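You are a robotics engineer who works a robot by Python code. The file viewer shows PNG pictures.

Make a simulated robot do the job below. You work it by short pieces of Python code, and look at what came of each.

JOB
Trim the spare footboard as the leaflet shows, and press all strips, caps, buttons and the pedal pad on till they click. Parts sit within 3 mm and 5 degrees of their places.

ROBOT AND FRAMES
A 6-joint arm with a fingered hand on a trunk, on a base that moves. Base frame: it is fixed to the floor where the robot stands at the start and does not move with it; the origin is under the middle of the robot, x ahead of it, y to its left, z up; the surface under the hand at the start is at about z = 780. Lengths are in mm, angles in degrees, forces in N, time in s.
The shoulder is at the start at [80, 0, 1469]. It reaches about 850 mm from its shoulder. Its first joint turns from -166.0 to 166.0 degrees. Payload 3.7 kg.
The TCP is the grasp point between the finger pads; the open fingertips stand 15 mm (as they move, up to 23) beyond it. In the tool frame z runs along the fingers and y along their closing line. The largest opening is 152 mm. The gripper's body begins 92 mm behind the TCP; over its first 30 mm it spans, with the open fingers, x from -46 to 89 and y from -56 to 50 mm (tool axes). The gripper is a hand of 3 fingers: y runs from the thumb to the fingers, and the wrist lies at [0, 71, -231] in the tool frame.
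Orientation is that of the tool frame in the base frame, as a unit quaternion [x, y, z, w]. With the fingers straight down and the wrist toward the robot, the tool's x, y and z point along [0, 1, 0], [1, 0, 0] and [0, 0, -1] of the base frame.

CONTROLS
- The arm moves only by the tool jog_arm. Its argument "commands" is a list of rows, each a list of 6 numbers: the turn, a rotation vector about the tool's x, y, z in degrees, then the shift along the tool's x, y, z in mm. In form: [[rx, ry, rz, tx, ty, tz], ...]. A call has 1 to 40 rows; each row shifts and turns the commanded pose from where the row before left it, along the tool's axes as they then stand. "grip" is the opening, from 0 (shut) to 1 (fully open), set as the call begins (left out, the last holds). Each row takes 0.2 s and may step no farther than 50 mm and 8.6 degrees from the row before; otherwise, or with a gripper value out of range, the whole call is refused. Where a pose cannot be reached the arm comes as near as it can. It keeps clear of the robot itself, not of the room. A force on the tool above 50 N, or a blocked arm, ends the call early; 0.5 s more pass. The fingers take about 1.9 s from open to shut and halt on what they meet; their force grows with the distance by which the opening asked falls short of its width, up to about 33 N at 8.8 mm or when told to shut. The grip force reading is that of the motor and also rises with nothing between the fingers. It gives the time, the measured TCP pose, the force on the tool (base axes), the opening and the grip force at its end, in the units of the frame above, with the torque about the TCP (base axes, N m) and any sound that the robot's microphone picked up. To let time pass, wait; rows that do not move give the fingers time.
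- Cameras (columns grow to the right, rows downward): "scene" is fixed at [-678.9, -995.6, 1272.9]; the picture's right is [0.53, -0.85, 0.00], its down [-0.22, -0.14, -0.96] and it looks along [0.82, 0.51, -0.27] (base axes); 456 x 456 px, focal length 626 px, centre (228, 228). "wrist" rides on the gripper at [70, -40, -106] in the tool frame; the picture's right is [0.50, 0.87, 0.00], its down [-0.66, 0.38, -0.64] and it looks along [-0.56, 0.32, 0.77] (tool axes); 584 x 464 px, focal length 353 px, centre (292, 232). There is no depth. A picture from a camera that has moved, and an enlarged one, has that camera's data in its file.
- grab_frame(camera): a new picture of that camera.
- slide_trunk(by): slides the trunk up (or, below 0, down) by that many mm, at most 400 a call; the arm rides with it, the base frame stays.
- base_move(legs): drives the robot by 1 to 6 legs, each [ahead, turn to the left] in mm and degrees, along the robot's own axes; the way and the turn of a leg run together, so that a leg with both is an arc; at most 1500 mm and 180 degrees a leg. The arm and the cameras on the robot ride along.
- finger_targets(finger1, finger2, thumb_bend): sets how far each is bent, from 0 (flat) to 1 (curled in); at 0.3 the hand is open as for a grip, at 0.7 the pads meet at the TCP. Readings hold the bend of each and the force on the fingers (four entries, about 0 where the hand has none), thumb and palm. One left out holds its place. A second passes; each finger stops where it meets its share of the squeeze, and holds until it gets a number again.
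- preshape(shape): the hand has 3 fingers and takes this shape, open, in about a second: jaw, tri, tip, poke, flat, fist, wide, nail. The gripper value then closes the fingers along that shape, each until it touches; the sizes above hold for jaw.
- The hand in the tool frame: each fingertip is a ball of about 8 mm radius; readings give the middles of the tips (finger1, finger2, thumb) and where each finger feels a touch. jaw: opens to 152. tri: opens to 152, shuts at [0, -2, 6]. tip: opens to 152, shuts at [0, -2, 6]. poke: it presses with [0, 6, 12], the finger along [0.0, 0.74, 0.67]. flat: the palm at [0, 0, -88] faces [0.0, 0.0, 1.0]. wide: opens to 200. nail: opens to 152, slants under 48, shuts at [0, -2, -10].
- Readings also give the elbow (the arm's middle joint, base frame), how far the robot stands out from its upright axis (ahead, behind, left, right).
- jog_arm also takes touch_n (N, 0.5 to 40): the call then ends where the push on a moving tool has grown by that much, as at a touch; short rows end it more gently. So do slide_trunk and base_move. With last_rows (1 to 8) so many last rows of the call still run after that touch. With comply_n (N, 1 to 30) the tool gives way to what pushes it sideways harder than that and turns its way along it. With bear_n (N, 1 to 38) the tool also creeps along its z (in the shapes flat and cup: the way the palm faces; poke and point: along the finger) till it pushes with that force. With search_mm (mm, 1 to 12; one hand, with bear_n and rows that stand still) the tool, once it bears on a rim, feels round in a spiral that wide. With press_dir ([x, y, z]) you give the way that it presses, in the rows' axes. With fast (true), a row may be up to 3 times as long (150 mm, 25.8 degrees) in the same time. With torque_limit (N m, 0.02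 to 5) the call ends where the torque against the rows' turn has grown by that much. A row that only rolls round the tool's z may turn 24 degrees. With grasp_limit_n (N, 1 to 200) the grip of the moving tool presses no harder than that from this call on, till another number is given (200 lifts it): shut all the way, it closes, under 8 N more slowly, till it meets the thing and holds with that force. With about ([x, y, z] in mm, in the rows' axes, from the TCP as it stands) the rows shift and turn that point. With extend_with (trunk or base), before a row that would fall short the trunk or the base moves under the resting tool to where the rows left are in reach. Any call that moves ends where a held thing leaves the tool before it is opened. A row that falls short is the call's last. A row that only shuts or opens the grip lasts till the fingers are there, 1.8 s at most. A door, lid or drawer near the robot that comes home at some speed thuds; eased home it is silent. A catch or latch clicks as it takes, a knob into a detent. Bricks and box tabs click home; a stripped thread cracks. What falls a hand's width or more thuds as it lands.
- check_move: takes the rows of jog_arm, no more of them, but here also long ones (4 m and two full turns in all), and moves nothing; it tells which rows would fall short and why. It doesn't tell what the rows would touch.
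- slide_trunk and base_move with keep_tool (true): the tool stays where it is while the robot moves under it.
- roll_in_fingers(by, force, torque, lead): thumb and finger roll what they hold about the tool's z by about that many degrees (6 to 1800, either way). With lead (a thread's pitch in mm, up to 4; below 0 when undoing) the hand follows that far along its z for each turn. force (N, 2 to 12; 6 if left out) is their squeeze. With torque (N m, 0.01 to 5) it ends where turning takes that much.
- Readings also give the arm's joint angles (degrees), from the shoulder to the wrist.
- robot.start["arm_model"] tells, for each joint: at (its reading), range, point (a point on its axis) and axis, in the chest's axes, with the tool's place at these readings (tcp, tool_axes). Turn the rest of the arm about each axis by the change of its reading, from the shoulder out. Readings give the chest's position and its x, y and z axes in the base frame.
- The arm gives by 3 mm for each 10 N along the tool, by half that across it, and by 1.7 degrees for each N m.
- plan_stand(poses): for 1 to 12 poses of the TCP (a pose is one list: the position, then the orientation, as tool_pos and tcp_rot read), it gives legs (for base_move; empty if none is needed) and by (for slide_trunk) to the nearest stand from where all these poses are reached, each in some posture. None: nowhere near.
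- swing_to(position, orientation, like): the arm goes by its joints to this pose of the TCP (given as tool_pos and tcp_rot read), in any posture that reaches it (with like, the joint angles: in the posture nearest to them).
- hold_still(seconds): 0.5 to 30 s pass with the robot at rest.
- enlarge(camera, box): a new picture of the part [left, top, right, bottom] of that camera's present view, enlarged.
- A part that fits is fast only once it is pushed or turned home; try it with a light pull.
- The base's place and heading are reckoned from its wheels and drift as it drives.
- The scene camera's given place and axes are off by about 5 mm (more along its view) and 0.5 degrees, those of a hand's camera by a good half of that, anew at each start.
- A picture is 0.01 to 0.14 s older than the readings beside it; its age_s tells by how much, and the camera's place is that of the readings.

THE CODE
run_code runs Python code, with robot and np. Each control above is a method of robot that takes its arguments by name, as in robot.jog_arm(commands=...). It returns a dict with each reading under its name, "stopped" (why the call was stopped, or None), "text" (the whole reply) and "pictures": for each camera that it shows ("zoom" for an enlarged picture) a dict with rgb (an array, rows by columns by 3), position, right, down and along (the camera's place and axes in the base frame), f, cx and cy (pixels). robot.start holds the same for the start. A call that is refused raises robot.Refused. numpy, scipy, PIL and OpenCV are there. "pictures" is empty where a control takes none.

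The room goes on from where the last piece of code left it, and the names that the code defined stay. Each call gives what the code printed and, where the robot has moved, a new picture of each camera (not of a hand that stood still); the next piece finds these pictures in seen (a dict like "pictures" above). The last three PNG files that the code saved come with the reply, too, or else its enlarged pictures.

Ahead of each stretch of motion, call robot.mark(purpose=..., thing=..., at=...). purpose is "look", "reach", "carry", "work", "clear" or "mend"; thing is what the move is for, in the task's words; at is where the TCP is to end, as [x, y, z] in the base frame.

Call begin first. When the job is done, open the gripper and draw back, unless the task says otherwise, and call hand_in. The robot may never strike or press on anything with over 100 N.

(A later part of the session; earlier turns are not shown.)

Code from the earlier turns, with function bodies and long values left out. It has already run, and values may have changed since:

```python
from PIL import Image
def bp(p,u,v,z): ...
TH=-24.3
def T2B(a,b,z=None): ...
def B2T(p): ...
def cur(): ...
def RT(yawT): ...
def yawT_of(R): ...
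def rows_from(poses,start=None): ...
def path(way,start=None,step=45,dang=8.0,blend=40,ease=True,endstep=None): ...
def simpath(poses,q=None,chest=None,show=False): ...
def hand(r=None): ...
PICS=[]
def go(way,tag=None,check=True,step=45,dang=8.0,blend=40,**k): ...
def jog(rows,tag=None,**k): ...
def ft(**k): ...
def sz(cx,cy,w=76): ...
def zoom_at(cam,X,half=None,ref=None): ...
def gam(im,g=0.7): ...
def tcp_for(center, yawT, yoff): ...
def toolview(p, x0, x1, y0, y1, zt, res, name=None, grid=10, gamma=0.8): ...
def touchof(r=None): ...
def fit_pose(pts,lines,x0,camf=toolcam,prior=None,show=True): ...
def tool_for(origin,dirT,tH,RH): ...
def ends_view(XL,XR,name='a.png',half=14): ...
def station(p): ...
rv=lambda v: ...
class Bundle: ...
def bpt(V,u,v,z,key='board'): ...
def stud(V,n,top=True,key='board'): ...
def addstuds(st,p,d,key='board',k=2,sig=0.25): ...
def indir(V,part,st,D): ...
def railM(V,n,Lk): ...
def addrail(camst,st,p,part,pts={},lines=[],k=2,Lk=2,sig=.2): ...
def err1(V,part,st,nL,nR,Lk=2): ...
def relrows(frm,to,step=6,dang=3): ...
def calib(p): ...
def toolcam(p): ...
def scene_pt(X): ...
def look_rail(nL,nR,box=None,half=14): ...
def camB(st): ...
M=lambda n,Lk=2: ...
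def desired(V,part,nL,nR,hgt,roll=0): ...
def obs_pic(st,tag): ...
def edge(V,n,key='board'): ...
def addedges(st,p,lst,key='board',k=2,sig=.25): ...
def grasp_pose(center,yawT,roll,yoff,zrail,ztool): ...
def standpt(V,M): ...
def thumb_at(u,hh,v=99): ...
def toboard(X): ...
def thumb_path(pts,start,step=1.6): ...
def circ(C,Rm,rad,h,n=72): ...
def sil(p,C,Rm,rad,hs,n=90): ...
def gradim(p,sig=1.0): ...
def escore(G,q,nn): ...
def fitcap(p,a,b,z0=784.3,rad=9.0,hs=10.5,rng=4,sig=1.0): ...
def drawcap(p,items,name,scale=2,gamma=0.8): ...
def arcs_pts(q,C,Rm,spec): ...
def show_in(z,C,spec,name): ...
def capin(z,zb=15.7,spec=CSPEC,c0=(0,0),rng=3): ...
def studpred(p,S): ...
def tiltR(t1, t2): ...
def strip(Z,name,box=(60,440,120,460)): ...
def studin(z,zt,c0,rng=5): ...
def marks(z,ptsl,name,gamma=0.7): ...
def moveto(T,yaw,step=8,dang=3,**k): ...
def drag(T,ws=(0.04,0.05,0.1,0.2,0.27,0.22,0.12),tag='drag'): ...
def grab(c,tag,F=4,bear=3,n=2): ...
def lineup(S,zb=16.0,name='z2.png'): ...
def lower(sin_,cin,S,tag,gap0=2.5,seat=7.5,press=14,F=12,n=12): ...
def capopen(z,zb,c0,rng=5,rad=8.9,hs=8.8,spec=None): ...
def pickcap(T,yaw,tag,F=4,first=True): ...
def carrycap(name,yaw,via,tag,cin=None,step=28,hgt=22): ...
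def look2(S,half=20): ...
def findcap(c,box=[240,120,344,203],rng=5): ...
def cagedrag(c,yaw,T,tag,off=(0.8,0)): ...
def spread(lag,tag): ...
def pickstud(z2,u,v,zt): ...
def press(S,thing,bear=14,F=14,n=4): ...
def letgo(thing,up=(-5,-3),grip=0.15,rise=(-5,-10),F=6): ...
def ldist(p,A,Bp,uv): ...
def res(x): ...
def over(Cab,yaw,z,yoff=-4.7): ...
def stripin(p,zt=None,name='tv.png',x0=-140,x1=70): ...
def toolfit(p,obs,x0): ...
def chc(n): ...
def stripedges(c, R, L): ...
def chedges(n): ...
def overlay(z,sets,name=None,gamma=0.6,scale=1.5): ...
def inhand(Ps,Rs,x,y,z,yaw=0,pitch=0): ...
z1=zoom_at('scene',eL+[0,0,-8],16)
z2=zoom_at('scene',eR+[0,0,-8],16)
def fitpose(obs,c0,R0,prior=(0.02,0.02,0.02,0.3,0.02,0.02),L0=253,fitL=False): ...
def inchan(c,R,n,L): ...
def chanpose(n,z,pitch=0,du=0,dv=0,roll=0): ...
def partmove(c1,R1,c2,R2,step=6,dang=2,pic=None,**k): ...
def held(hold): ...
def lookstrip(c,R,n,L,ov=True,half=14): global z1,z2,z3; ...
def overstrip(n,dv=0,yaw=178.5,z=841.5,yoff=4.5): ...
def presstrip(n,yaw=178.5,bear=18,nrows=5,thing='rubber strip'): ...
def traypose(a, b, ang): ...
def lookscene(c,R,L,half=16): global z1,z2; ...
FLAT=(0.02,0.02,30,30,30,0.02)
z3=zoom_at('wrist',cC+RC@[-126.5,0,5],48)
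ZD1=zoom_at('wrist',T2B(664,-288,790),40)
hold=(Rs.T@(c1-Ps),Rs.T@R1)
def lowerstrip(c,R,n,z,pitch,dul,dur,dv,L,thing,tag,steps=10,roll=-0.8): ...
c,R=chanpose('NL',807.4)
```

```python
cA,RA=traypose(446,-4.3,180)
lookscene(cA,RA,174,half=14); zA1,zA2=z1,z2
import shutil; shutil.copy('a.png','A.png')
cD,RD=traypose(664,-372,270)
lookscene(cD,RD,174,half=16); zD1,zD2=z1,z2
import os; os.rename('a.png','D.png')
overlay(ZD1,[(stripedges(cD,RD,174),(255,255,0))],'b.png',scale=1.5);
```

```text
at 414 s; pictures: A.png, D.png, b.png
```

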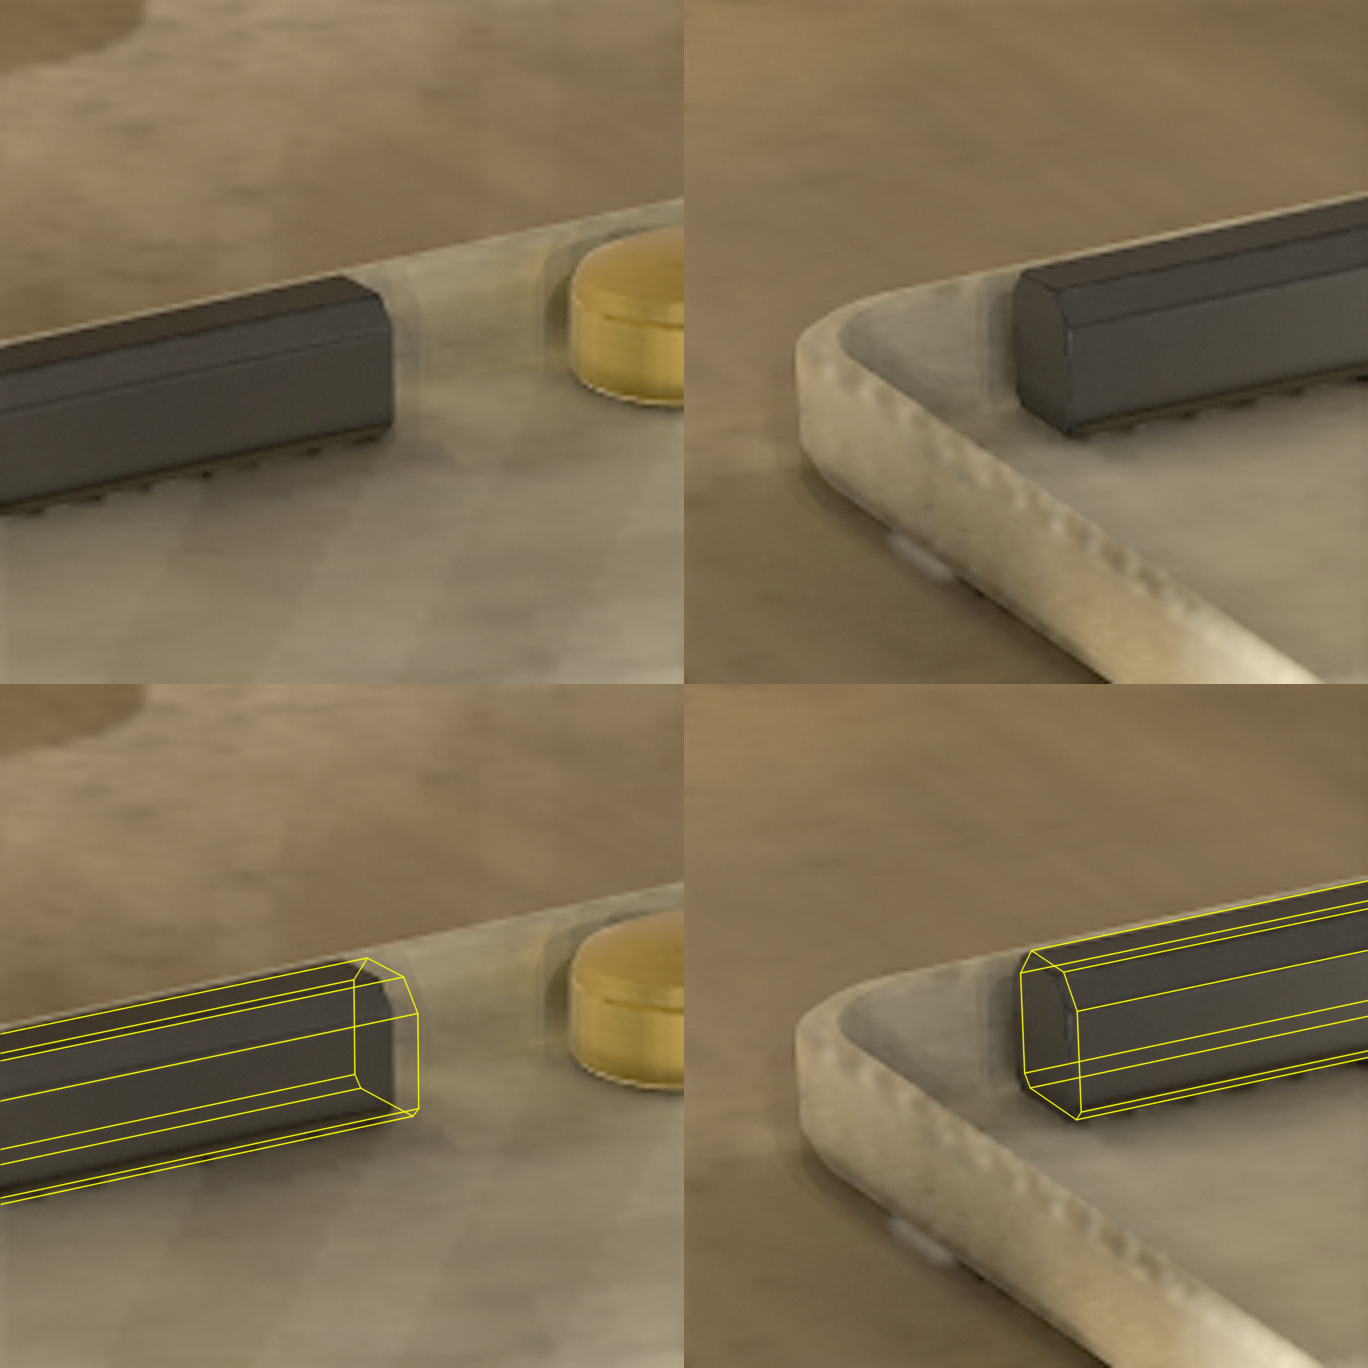

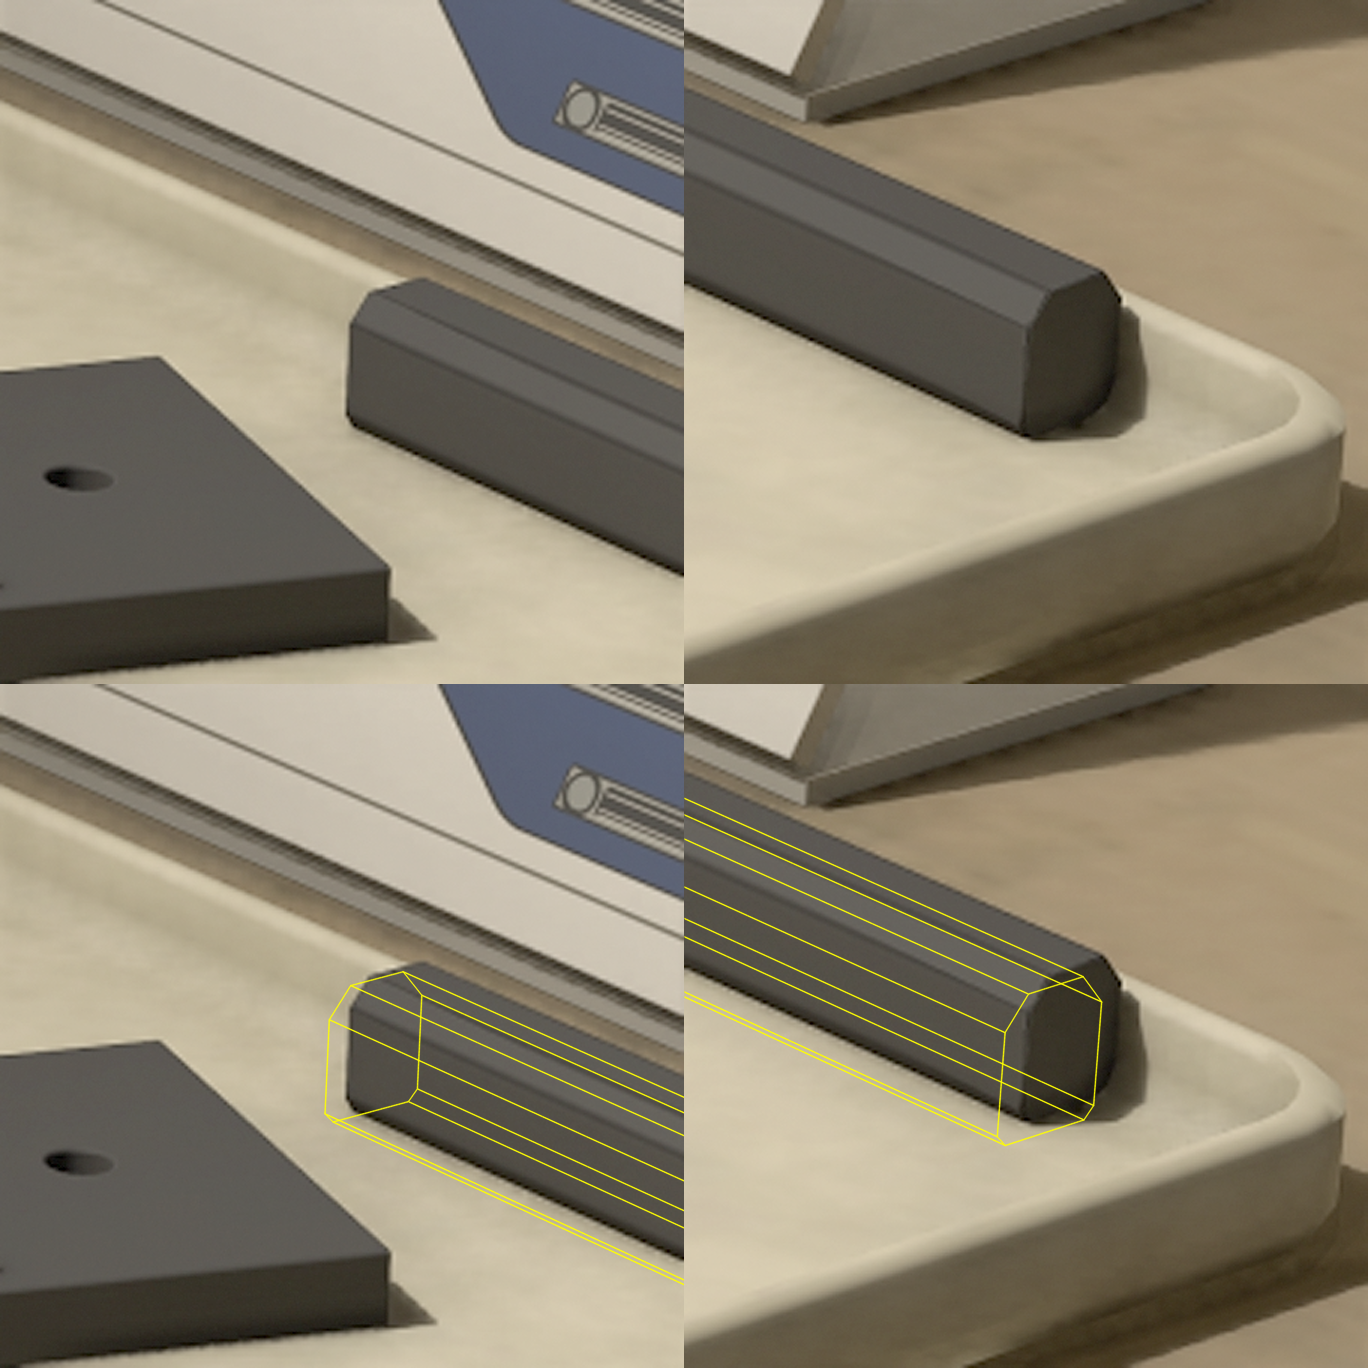

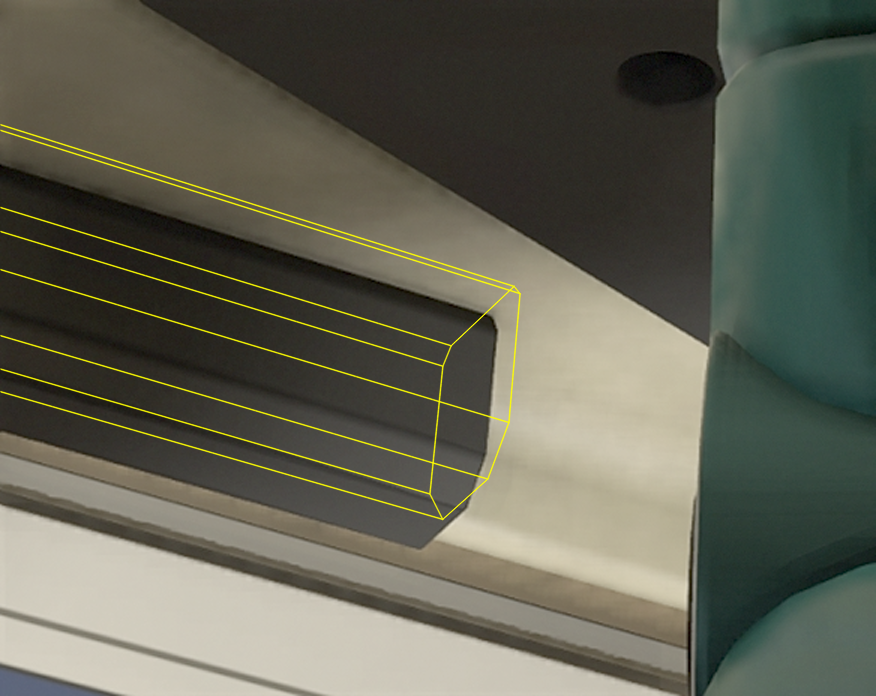

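```python
obsA=[(zA1,[(-1,-3.4,13.9),(-1,3.4,13.9),(-1,6,10.9),(-1,6,1.1)],[(343,276),(381,295),(392,328),(393,424)],1.5),
     (zA2,[(1,-3.4,13.9),(1,3.4,13.9),(1,-6,10.9),(1,6,10.9),(1,4.9,0)],[(343,270),(374,290),(329,292),(387,327),(386,436)],1.5)]
cA,RA=fitpose(obsA,cA,RA,prior=FLAT,L0=173,fitL=True); angA=np.degrees(np.arctan2(RA[1,0],RA[0,0]))-TH; print('A',B2T(cA),angA)
obsD=[(zD1,[(-1,-3.4,13.9),(-1,3.4,13.9),(-1,-6,10.9),(-1,-6,1.1)],[(370,293),(421,277),(351,325),(347,414)],1.5),
      (zD2,[(1,-3.4,13.9),(1,3.4,13.9),(1,-6,10.9),(1,6,10.9),(1,-6,1.1)],[(362,291),(418,270),(343,328),(438,298),(337,429)],1.5),
      (ZD1,[(-1,-6,1.1),(-1,-6,10.9),(-1,-3.4,13.9),(-1,3.4,13.9)],[(497,323),(485,455),(467,510),(421,549)],1.5)]
cD,RD=fitpose(obsD,cD,RD,prior=FLAT,L0=173,fitL=True); angD=np.degrees(np.arctan2(RD[1,0],RD[0,0]))-TH; print('D',B2T(cD),angD)
# rim: outer top silhouettes
for z,uv in ((zA2,(950-684,277)),(zA1,(500,235)),(zA1,(680,197)),(zD1,(100,148)),(zD1,(380,277)),(zD2,(1200-684,327))):
    print(B2T(bp(calib(z),uv[0]/1.5,uv[1]/1.5,793.3)).round(1))
for i,p in enumerate(PICS[-24:]): print(len(PICS)-24+i,p['tag'],B2T(p['tcp']).round(0),round(yawT_of(p['R'])))
```

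```text
rms mm 0.13 L 172.6
A [444.62  -3.74 783.8 ] 180.42337054623442
rms mm 0.34 L 172.6
D [ 668.46 -370.49  783.8 ] -89.68795781635244
[356.5  11.7 793.3]
[556.9  13.1 793.3]
[578.2  13.4 793.3]
[ 676.1 -230.7  793.3]
[ 675.4 -273.2  793.3]
[ 678.2 -462.9  793.3]
114 c8hov [367. 205. 860.] 149
115 c8touch [370. 204. 825.] 149
116 Bpre [537. -91. 833.] 90
117 Bdown [537. -93. 801.] 89
118 Bgrip [537. -93. 802.] 89
119 Bgrip2 [537. -94. 802.] 89
120 Blift [537. -95. 813.] 89
121 B held [537. -95. 813.] 89
122 B hover [499. 339. 849.] 179
123 B low [500. 338. 836.] 178
124 B down [500. 340. 828.] 179
125 B released [500. 339. 828.] 179
126 over [512. 339. 841.] 179
127 pressed [512. 340. 837.] 179
128 C hover [ 490. -357.  827.] 93
129 C down [ 498. -355.  804.] 93
130 C gripped [ 496. -357.  801.] 93
131 C lifted [ 496. -356.  812.] 93
132 C hover [368. 343. 842.] 178
133 C low [367. 345. 834.] 179
134 C down [365. 343. 825.] 179
135 C released [365. 343. 825.] 179
136 over [377. 340. 839.] 178
137 pressed [375. 342. 837.] 178
at 414 s; pictures: none, as the robot has not moved
```

```python
LS=172.6
Rg=RT(90.4); Pg=cA-Rg@np.array([0,-5,0]); Pg[2]=824
way=[(T2B(378,335,872),RT(178)),(T2B(440,40,872),RT(96)),(T2B(*B2T(Pg)[:2],850),Rg),(Pg,Rg)]
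poses=path(way,step=42,dang=8,blend=50); print(len(poses)); print(simpath(poses+[(Pg-[0,0,24],Rg),(T2B(444.6,-21,800),Rg)]))
robot.mark(purpose='clear',thing='second long rubber strip',at=T2B(375,340,850).tolist())
r=jog([[0,0,0,0,0,-6],[0,0,0,0,0,-12]])
robot.mark(purpose='reach',thing='short rubber strip',at=Pg.tolist())
r=go(way,tag='A hover',step=42,dang=8,blend=50,grip=0.17,grasp_limit_n=12); hand()
overlay(PICS[-1],[(stripedges(cA,RA,LS),(255,255,0))],'c.png',scale=2);
z3=zoom_at('wrist',cA+RA@[-LS/2,0,5],60); overlay(z3,[(stripedges(cA,RA,LS),(255,255,0))],'b.png',scale=1.5);
```

```text
14
{'err': np.float64(15.4), 'elbow_z': 1004, 'j6': -115, 'j7': 124, 'q': array([ -18.62,    7.7 ,    0.  ,   95.68,  -41.45, -106.46,  -91.43])}
t 414.9 T [375.3 342.  846.5] yawT 178.41 tilt [-0.03 -0.25] F [-0.3, 0.1, 0.7] w 0.0 gf 15.5 stop None
    joints allow a turn about the tool's z of: [50.0, -40.0]
SIM {'err': np.float64(15.7), 'elbow_z': 1005, 'j6': -115, 'j7': 125, 'q': array([ -22.06,    8.93,    0.  ,   99.57,  -42.65, -112.42,  -92.38])}
Traceback (most recent call last):
  File "code200", line 9, in <module>
    r=go(way,tag='A hover',step=42,dang=8,blend=50,grip=0.17,grasp_limit_n=12); hand()
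  File "code15", line 6, in go
    if s['err']>1.5 or s['elbow_z']<870: print('SIM',s); raise RuntimeError('path not ok')
                                                         ^^^^^^^^^^^^^^^^^^^^^^^^^^^^^^^^^
RuntimeError: path not ok
at 415 s; pictures: scene, wrist
```

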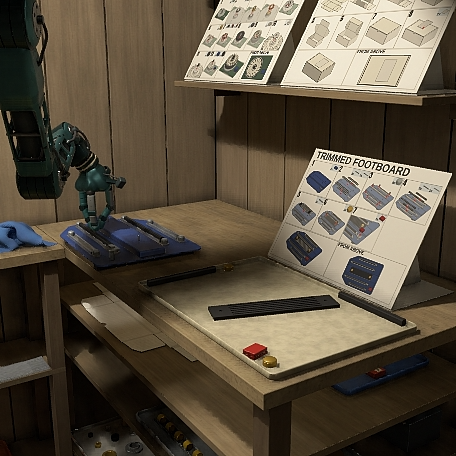

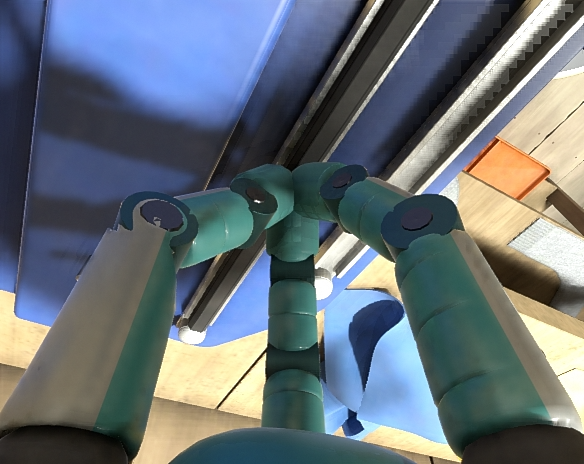

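```python
Pg[2]=821
way=[(T2B(380,330,868),RT(178)),(T2B(425,130,866),RT(138)),(T2B(444,12,834),RT(97)),(Pg,Rg)]
poses=path(way,step=42,dang=8,blend=40); print(len(poses)); print(simpath(poses,show=False))
r=go(way,tag='A hover',step=42,dang=8,blend=40,grip=0.17,grasp_limit_n=12); hand()
overlay(PICS[-1],[(stripedges(cA,RA,LS),(255,255,0))],'c.png',scale=2);
z3=zoom_at('wrist',cA+RA@[-LS/2,0,5],60); overlay(z3,[(stripedges(cA,RA,LS),(255,255,0))],'b.png',scale=1.5);
```

```text
14
{'err': np.float64(0.0), 'elbow_z': 1002, 'j6': -112, 'j7': 125, 'q': array([ -22.06,    8.84,    0.  ,   99.03,  -42.48, -111.95,  -91.92])}
t 418.1 T [442.7   1.6 820.7] yawT 90.29 tilt [0.06 0.25] F [0.2, -0.8, 0.4] w 26.3 gf 0.1 stop None
    joints allow a turn about the tool's z of: [0.0, -80.0]
   tips [[18.0, 10.4, 6.6], [-17.5, 11.2, 6.1], [0.1, -21.0, 6.2]] ff [0.1, 0.1, 0.0, 0.0, 0.1, 0.1] bend [0.63, 0.63, 0.63] q [-21.8, 8.7, 0.0, 99.0, -42.0, -111.7, -91.7] chest z 1336.9 tq [0.0, -0.01, 0.04]
at 418 s; pictures: scene, wrist, c.png, b.png
```

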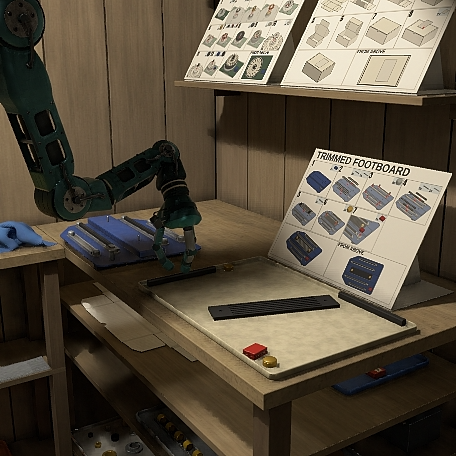

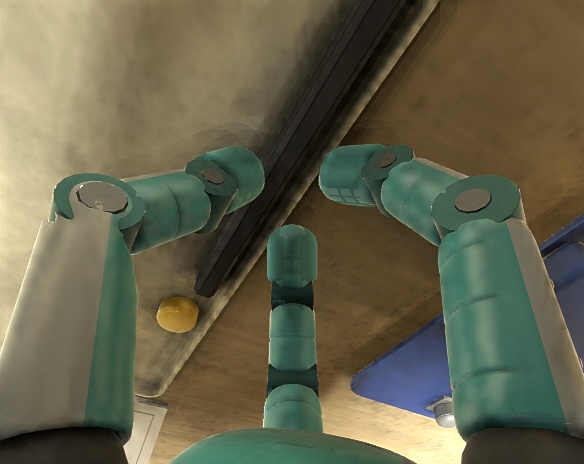

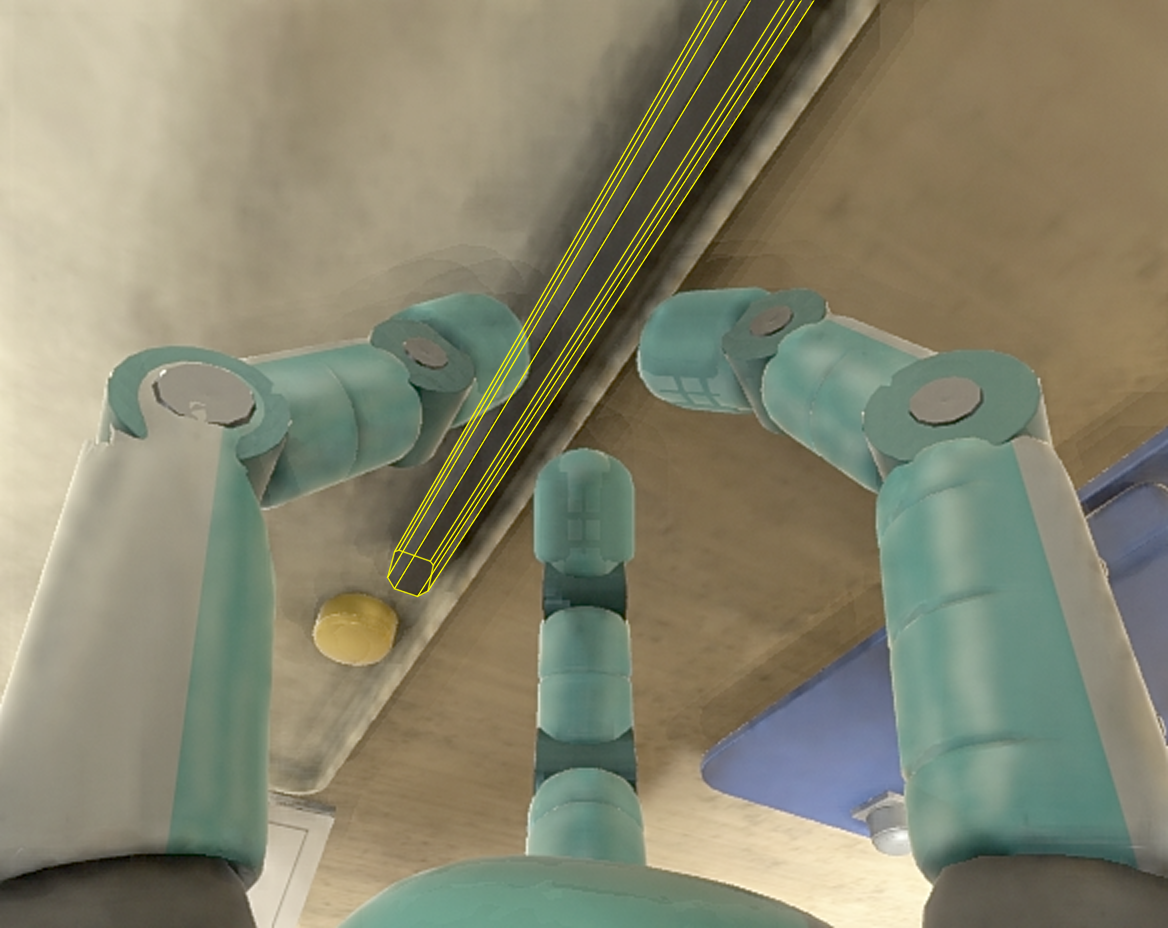

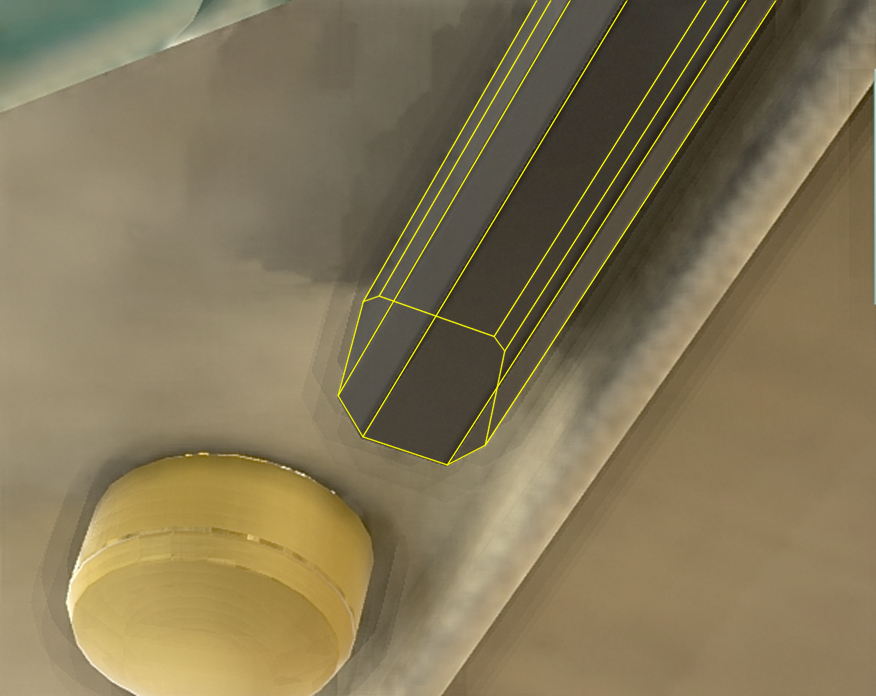

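```python
ZG1=zoom_at('wrist',T2B(567,-7.5,790),40)
Ps,Rs=station(PICS[-1]); P1=Pg.copy(); P1[2]=813
rows=relrows((Ps,Rs),(P1,Rg),step=4)+[[0,0,0,0,0,1.0]]*5
robot.mark(purpose='reach',thing='short rubber strip',at=(P1-[0,0,3]).tolist())
r=jog(rows,touch_n=1.5,tag='A touch'); hand(); print(B2T(station(PICS[-1])[0]))
r=jog([[0,0,0,0,0,0]]*3,grip=0.05,grasp_limit_n=4,tag='A pinch'); hand()
overlay(PICS[-1],[(stripedges(cA,RA,LS),(255,255,0))],'c.png',scale=2);
z=zoom_at('scene',cA+[0,0,15],16); z1=zoom_at('scene',cA+RA@[LS/2,0,5],14)
Image.fromarray(np.hstack([overlay(z,[]),overlay(z1,[(stripedges(cA,RA,LS),(255,255,0))])])).save('a.png')
```

```text
t 420.1 T [445.2   2.5 810. ] yawT 90.29 tilt [-0.22 -0.05] F [0.0, 0.3, 0.3] w 26.3 gf 0.1 stop stopped in row 7: the force on the tool changed by as much as was asked; the commanded pose now lies on the row's line, as far along as the tool got
    touch: [-, [-17.5, 7.0, 15.5], -] | joints allow a turn about the tool's z of: [10.0, -80.0] | stopped in row 7: the force on the tool changed by as much as was asked; the commanded pose now lies on the row's line, as far along as the tool got
   tips [[18.0, 10.4, 6.6], [-18.4, 9.5, 5.7], [0.1, -21.0, 6.2]] ff [0.0, 0.2, 0.1, 0.1, 0.1, 0.0] bend [0.63, 0.63, 0.63] q [-21.9, 9.1, 0.0, 96.1, -41.8, -110.1, -90.2] chest z 1336.9 tq [-0.03, -0.01, 0.02]
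[444.99   2.92 809.72]
t 421.4 T [446.6   0.7 810.6] yawT 90.29 tilt [-0.22 -0.05] F [-0.2, -1.0, 1.6] w 11.2 gf 4.1 stop None
    mean force: [0.0, -0.41, 1.01] | touch: [-, -, [0.0, -7.4, 11.4]] | joints allow a turn about the tool's z of: [10.0, -80.0]
   tips [[7.0, 4.1, 3.3], [-7.9, 3.9, 3.2], [0.5, -9.9, 3.7]] ff [0.1, 0.0, 0.0, 0.0, 2.0, 0.0] bend [0.71, 0.71, 0.67] q [-21.9, 9.1, 0.0, 96.2, -41.9, -110.2, -90.3] chest z 1336.9 tq [-0.06, 0.01, -0.02]
at 421 s; pictures: scene, wrist, c.png, a.png
```

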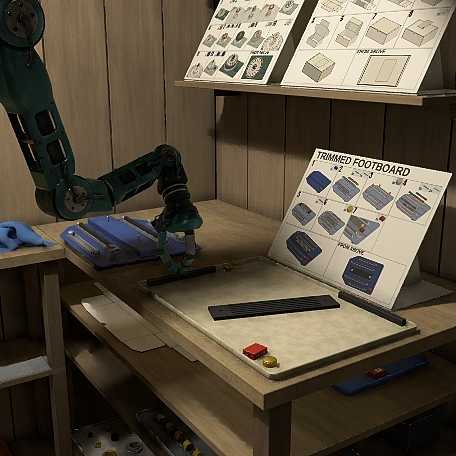

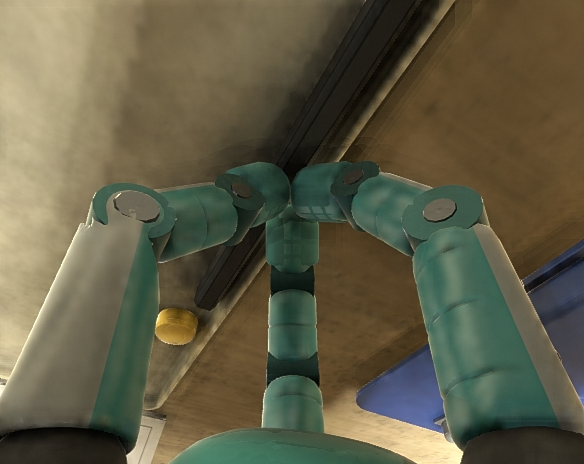

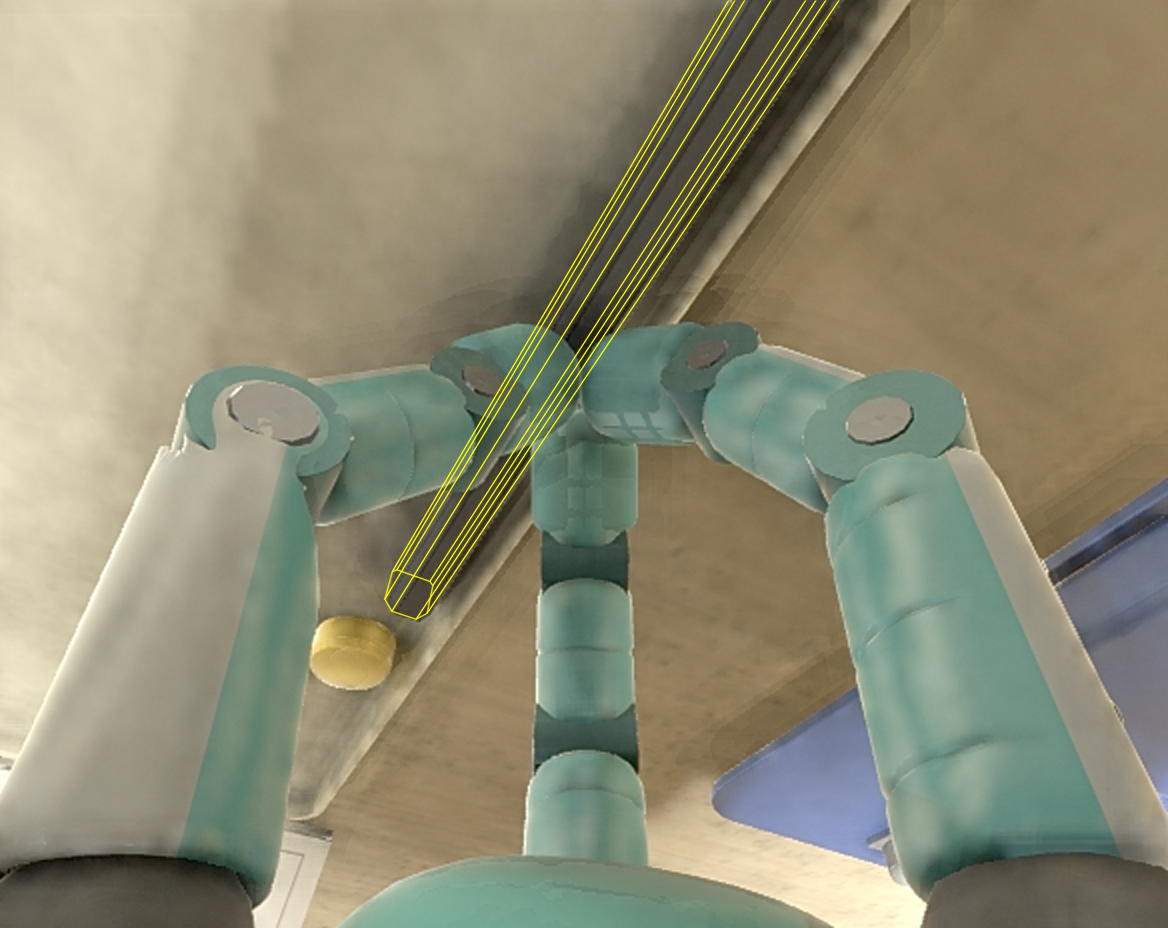

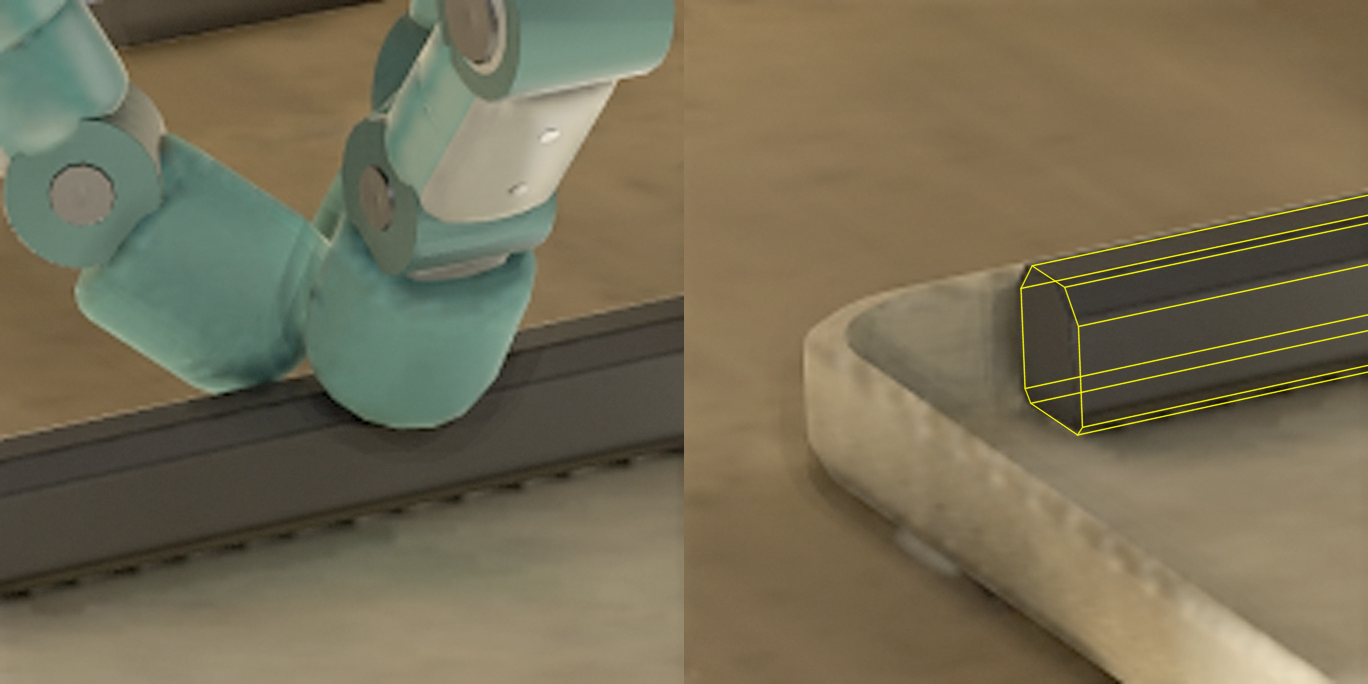

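```python
robot.mark(purpose='reach',thing='short rubber strip',at=(cur()[0]-[0,0,1]).tolist())
r=jog([[0,0,0,0,0,0]],grip=0.075,grasp_limit_n=12); hand()
r=jog([[0,0,0,0,0,0]]*3,bear_n=2.0,tag='A cage'); hand(); print(B2T(station(PICS[-1])[0]))
overlay(PICS[-1],[(stripedges(cA,RA,LS),(255,255,0))],'c.png',scale=2);
z=zoom_at('scene',cA+[0,0,15],16); z1=zoom_at('scene',cA+RA@[LS/2,0,5],14)
Image.fromarray(np.hstack([overlay(z,[]),overlay(z1,[(stripedges(cA,RA,LS),(255,255,0))])])).save('a.png')
```

```text
t 422.1 T [445.9   2.  809.6] yawT 90.29 tilt [-0.22 -0.05] F [-0.5, -0.7, 3.1] w 12.2 gf 0.1 stop None
    mean force: [-0.21, -0.47, 2.32] | touch: [-, -, [-0.5, -10.5, 12.0]] | joints allow a turn about the tool's z of: [10.0, -80.0]
   tips [[11.0, 5.9, 6.2], [-10.7, 5.1, 6.3], [0.5, -11.8, 5.8]] ff [0.1, 0.0, 0.1, 0.0, 2.6, 0.0] bend [0.68, 0.68, 0.67] q [-22.0, 9.1, 0.0, 96.2, -41.9, -110.2, -90.3] chest z 1336.9 tq [-0.05, 0.01, 0.02]
t 423.3 T [447.2   1.7 811.1] yawT 90.40 tilt [-0.22 -0.05] F [0.7, 0.3, 1.1] w 11.2 gf 0.1 stop None
    mean force: [-0.23, -0.15, 2.61] | touch: [-, -, [0.2, -13.3, 13.9]] | joints allow a turn about the tool's z of: [0.0, -80.0]
   tips [[12.2, 7.5, 5.8], [-10.9, 7.3, 5.7], [-0.3, -15.5, 6.3]] ff [0.1, 0.0, 0.0, 0.0, 1.3, 0.0] bend [0.67, 0.68, 0.67] q [-21.9, 9.1, 0.0, 96.5, -42.0, -110.4, -90.6] chest z 1336.9 tq [0.01, 0.02, 0.01]
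[446.21   2.31 811.17]
at 423 s; pictures: scene, wrist, c.png, a.png
```

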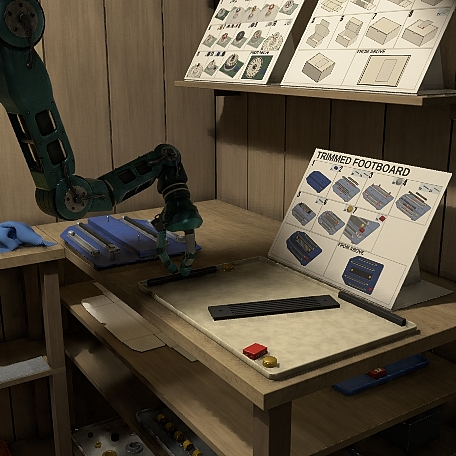

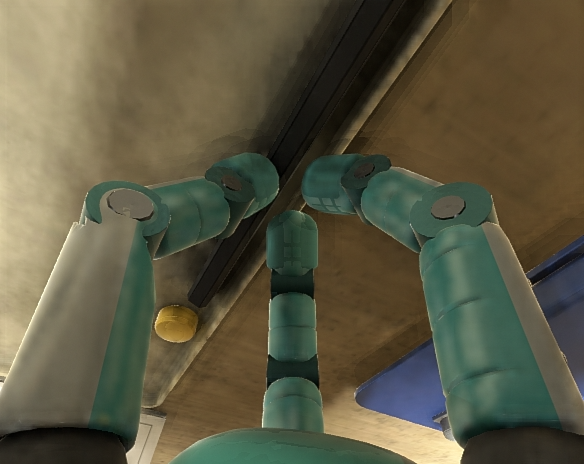

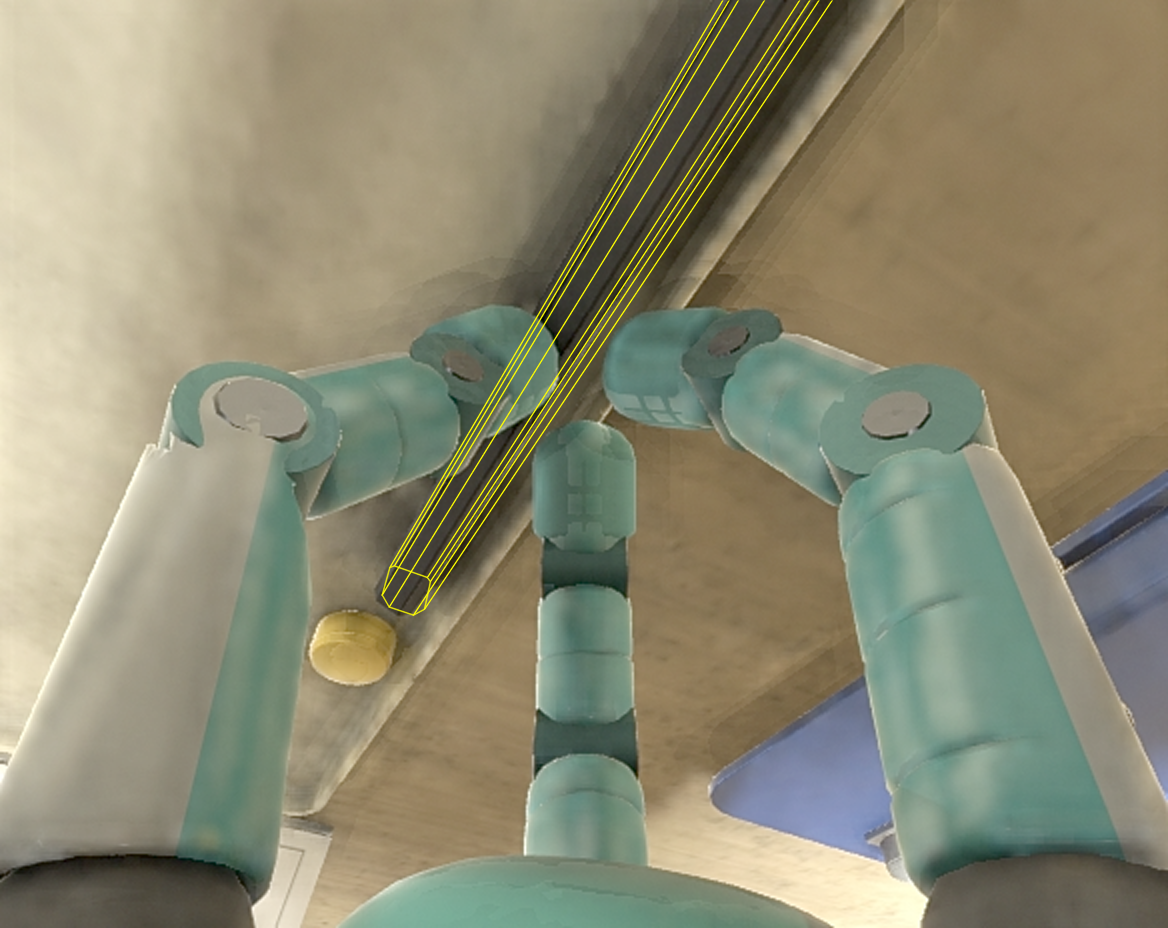

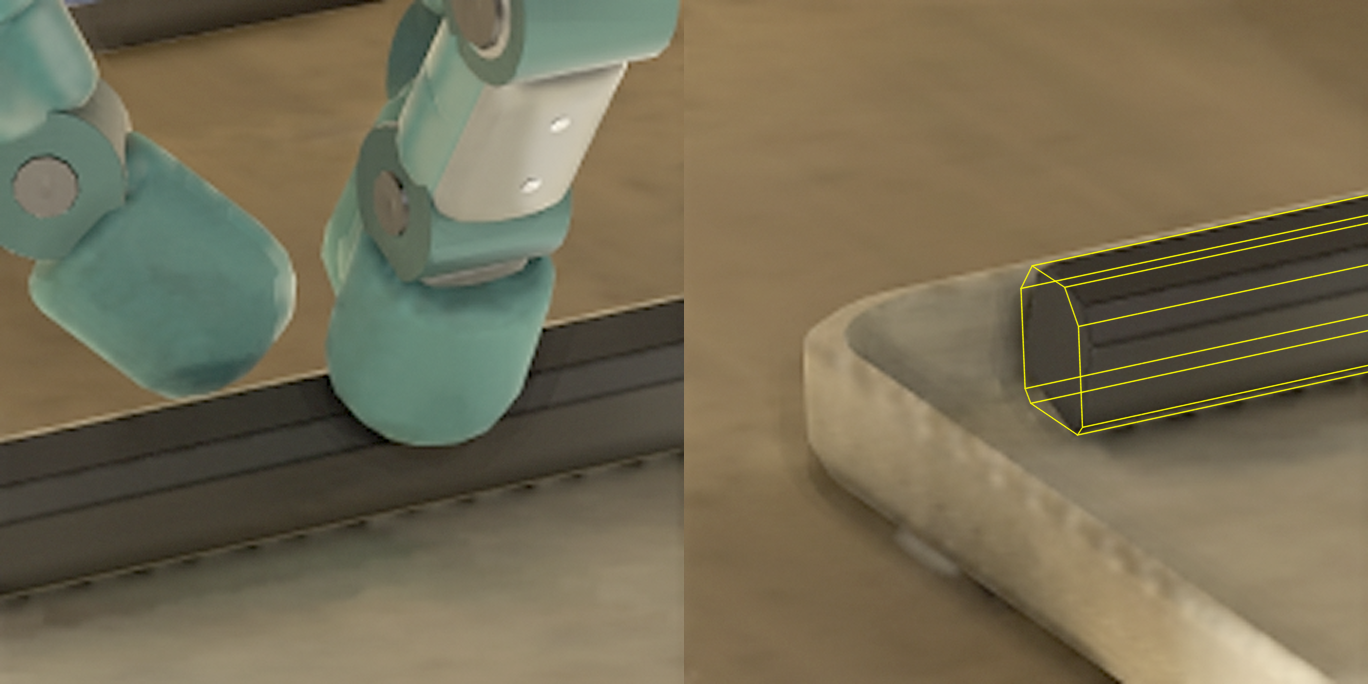

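```python
robot.mark(purpose='mend',thing='short rubber strip',at=(cur()[0]+[0,0,4]).tolist())
r=jog([[0,0,0,0,1.0,-2],[0,0,0,0,0,-2],[0,0,0,0,0,0]],tag='A up'); hand(); print(B2T(station(PICS[-1])[0]))
overlay(PICS[-1],[(stripedges(cA,RA,LS),(255,255,0))],'c.png',scale=2);
z=zoom_at('scene',cA+[0,0,15],16); z1=zoom_at('scene',cA+RA@[LS/2,0,5],14)
Image.fromarray(np.hstack([overlay(z,[]),overlay(z1,[(stripedges(cA,RA,LS),(255,255,0))])])).save('a.png')
z3=zoom_at('wrist',cA+RA@[-LS/2,0,5],60); overlay(z3,[(stripedges(cA,RA,LS),(255,255,0))],'b.png',scale=1.5);
```

```text
t 424.3 T [446.8   2.2 815.6] yawT 90.29 tilt [-0.22 -0.05] F [-0.8, -0.9, 0.0] w 12.5 gf 0.1 stop None
    joints allow a turn about the tool's z of: [0.0, -80.0]
   tips [[12.2, 7.5, 5.8], [-10.9, 7.3, 5.7], [-0.8, -13.5, 5.8]] ff [0.0, 0.1, 0.0, 0.1, 0.0, 0.1] bend [0.67, 0.68, 0.66] q [-22.0, 9.3, 0.0, 97.0, -42.1, -111.0, -91.0] chest z 1336.9 tq [0.01, 0.01, 0.0]
[446.73   2.71 814.96]
at 424 s; pictures: scene, wrist, c.png, a.png, b.png
```

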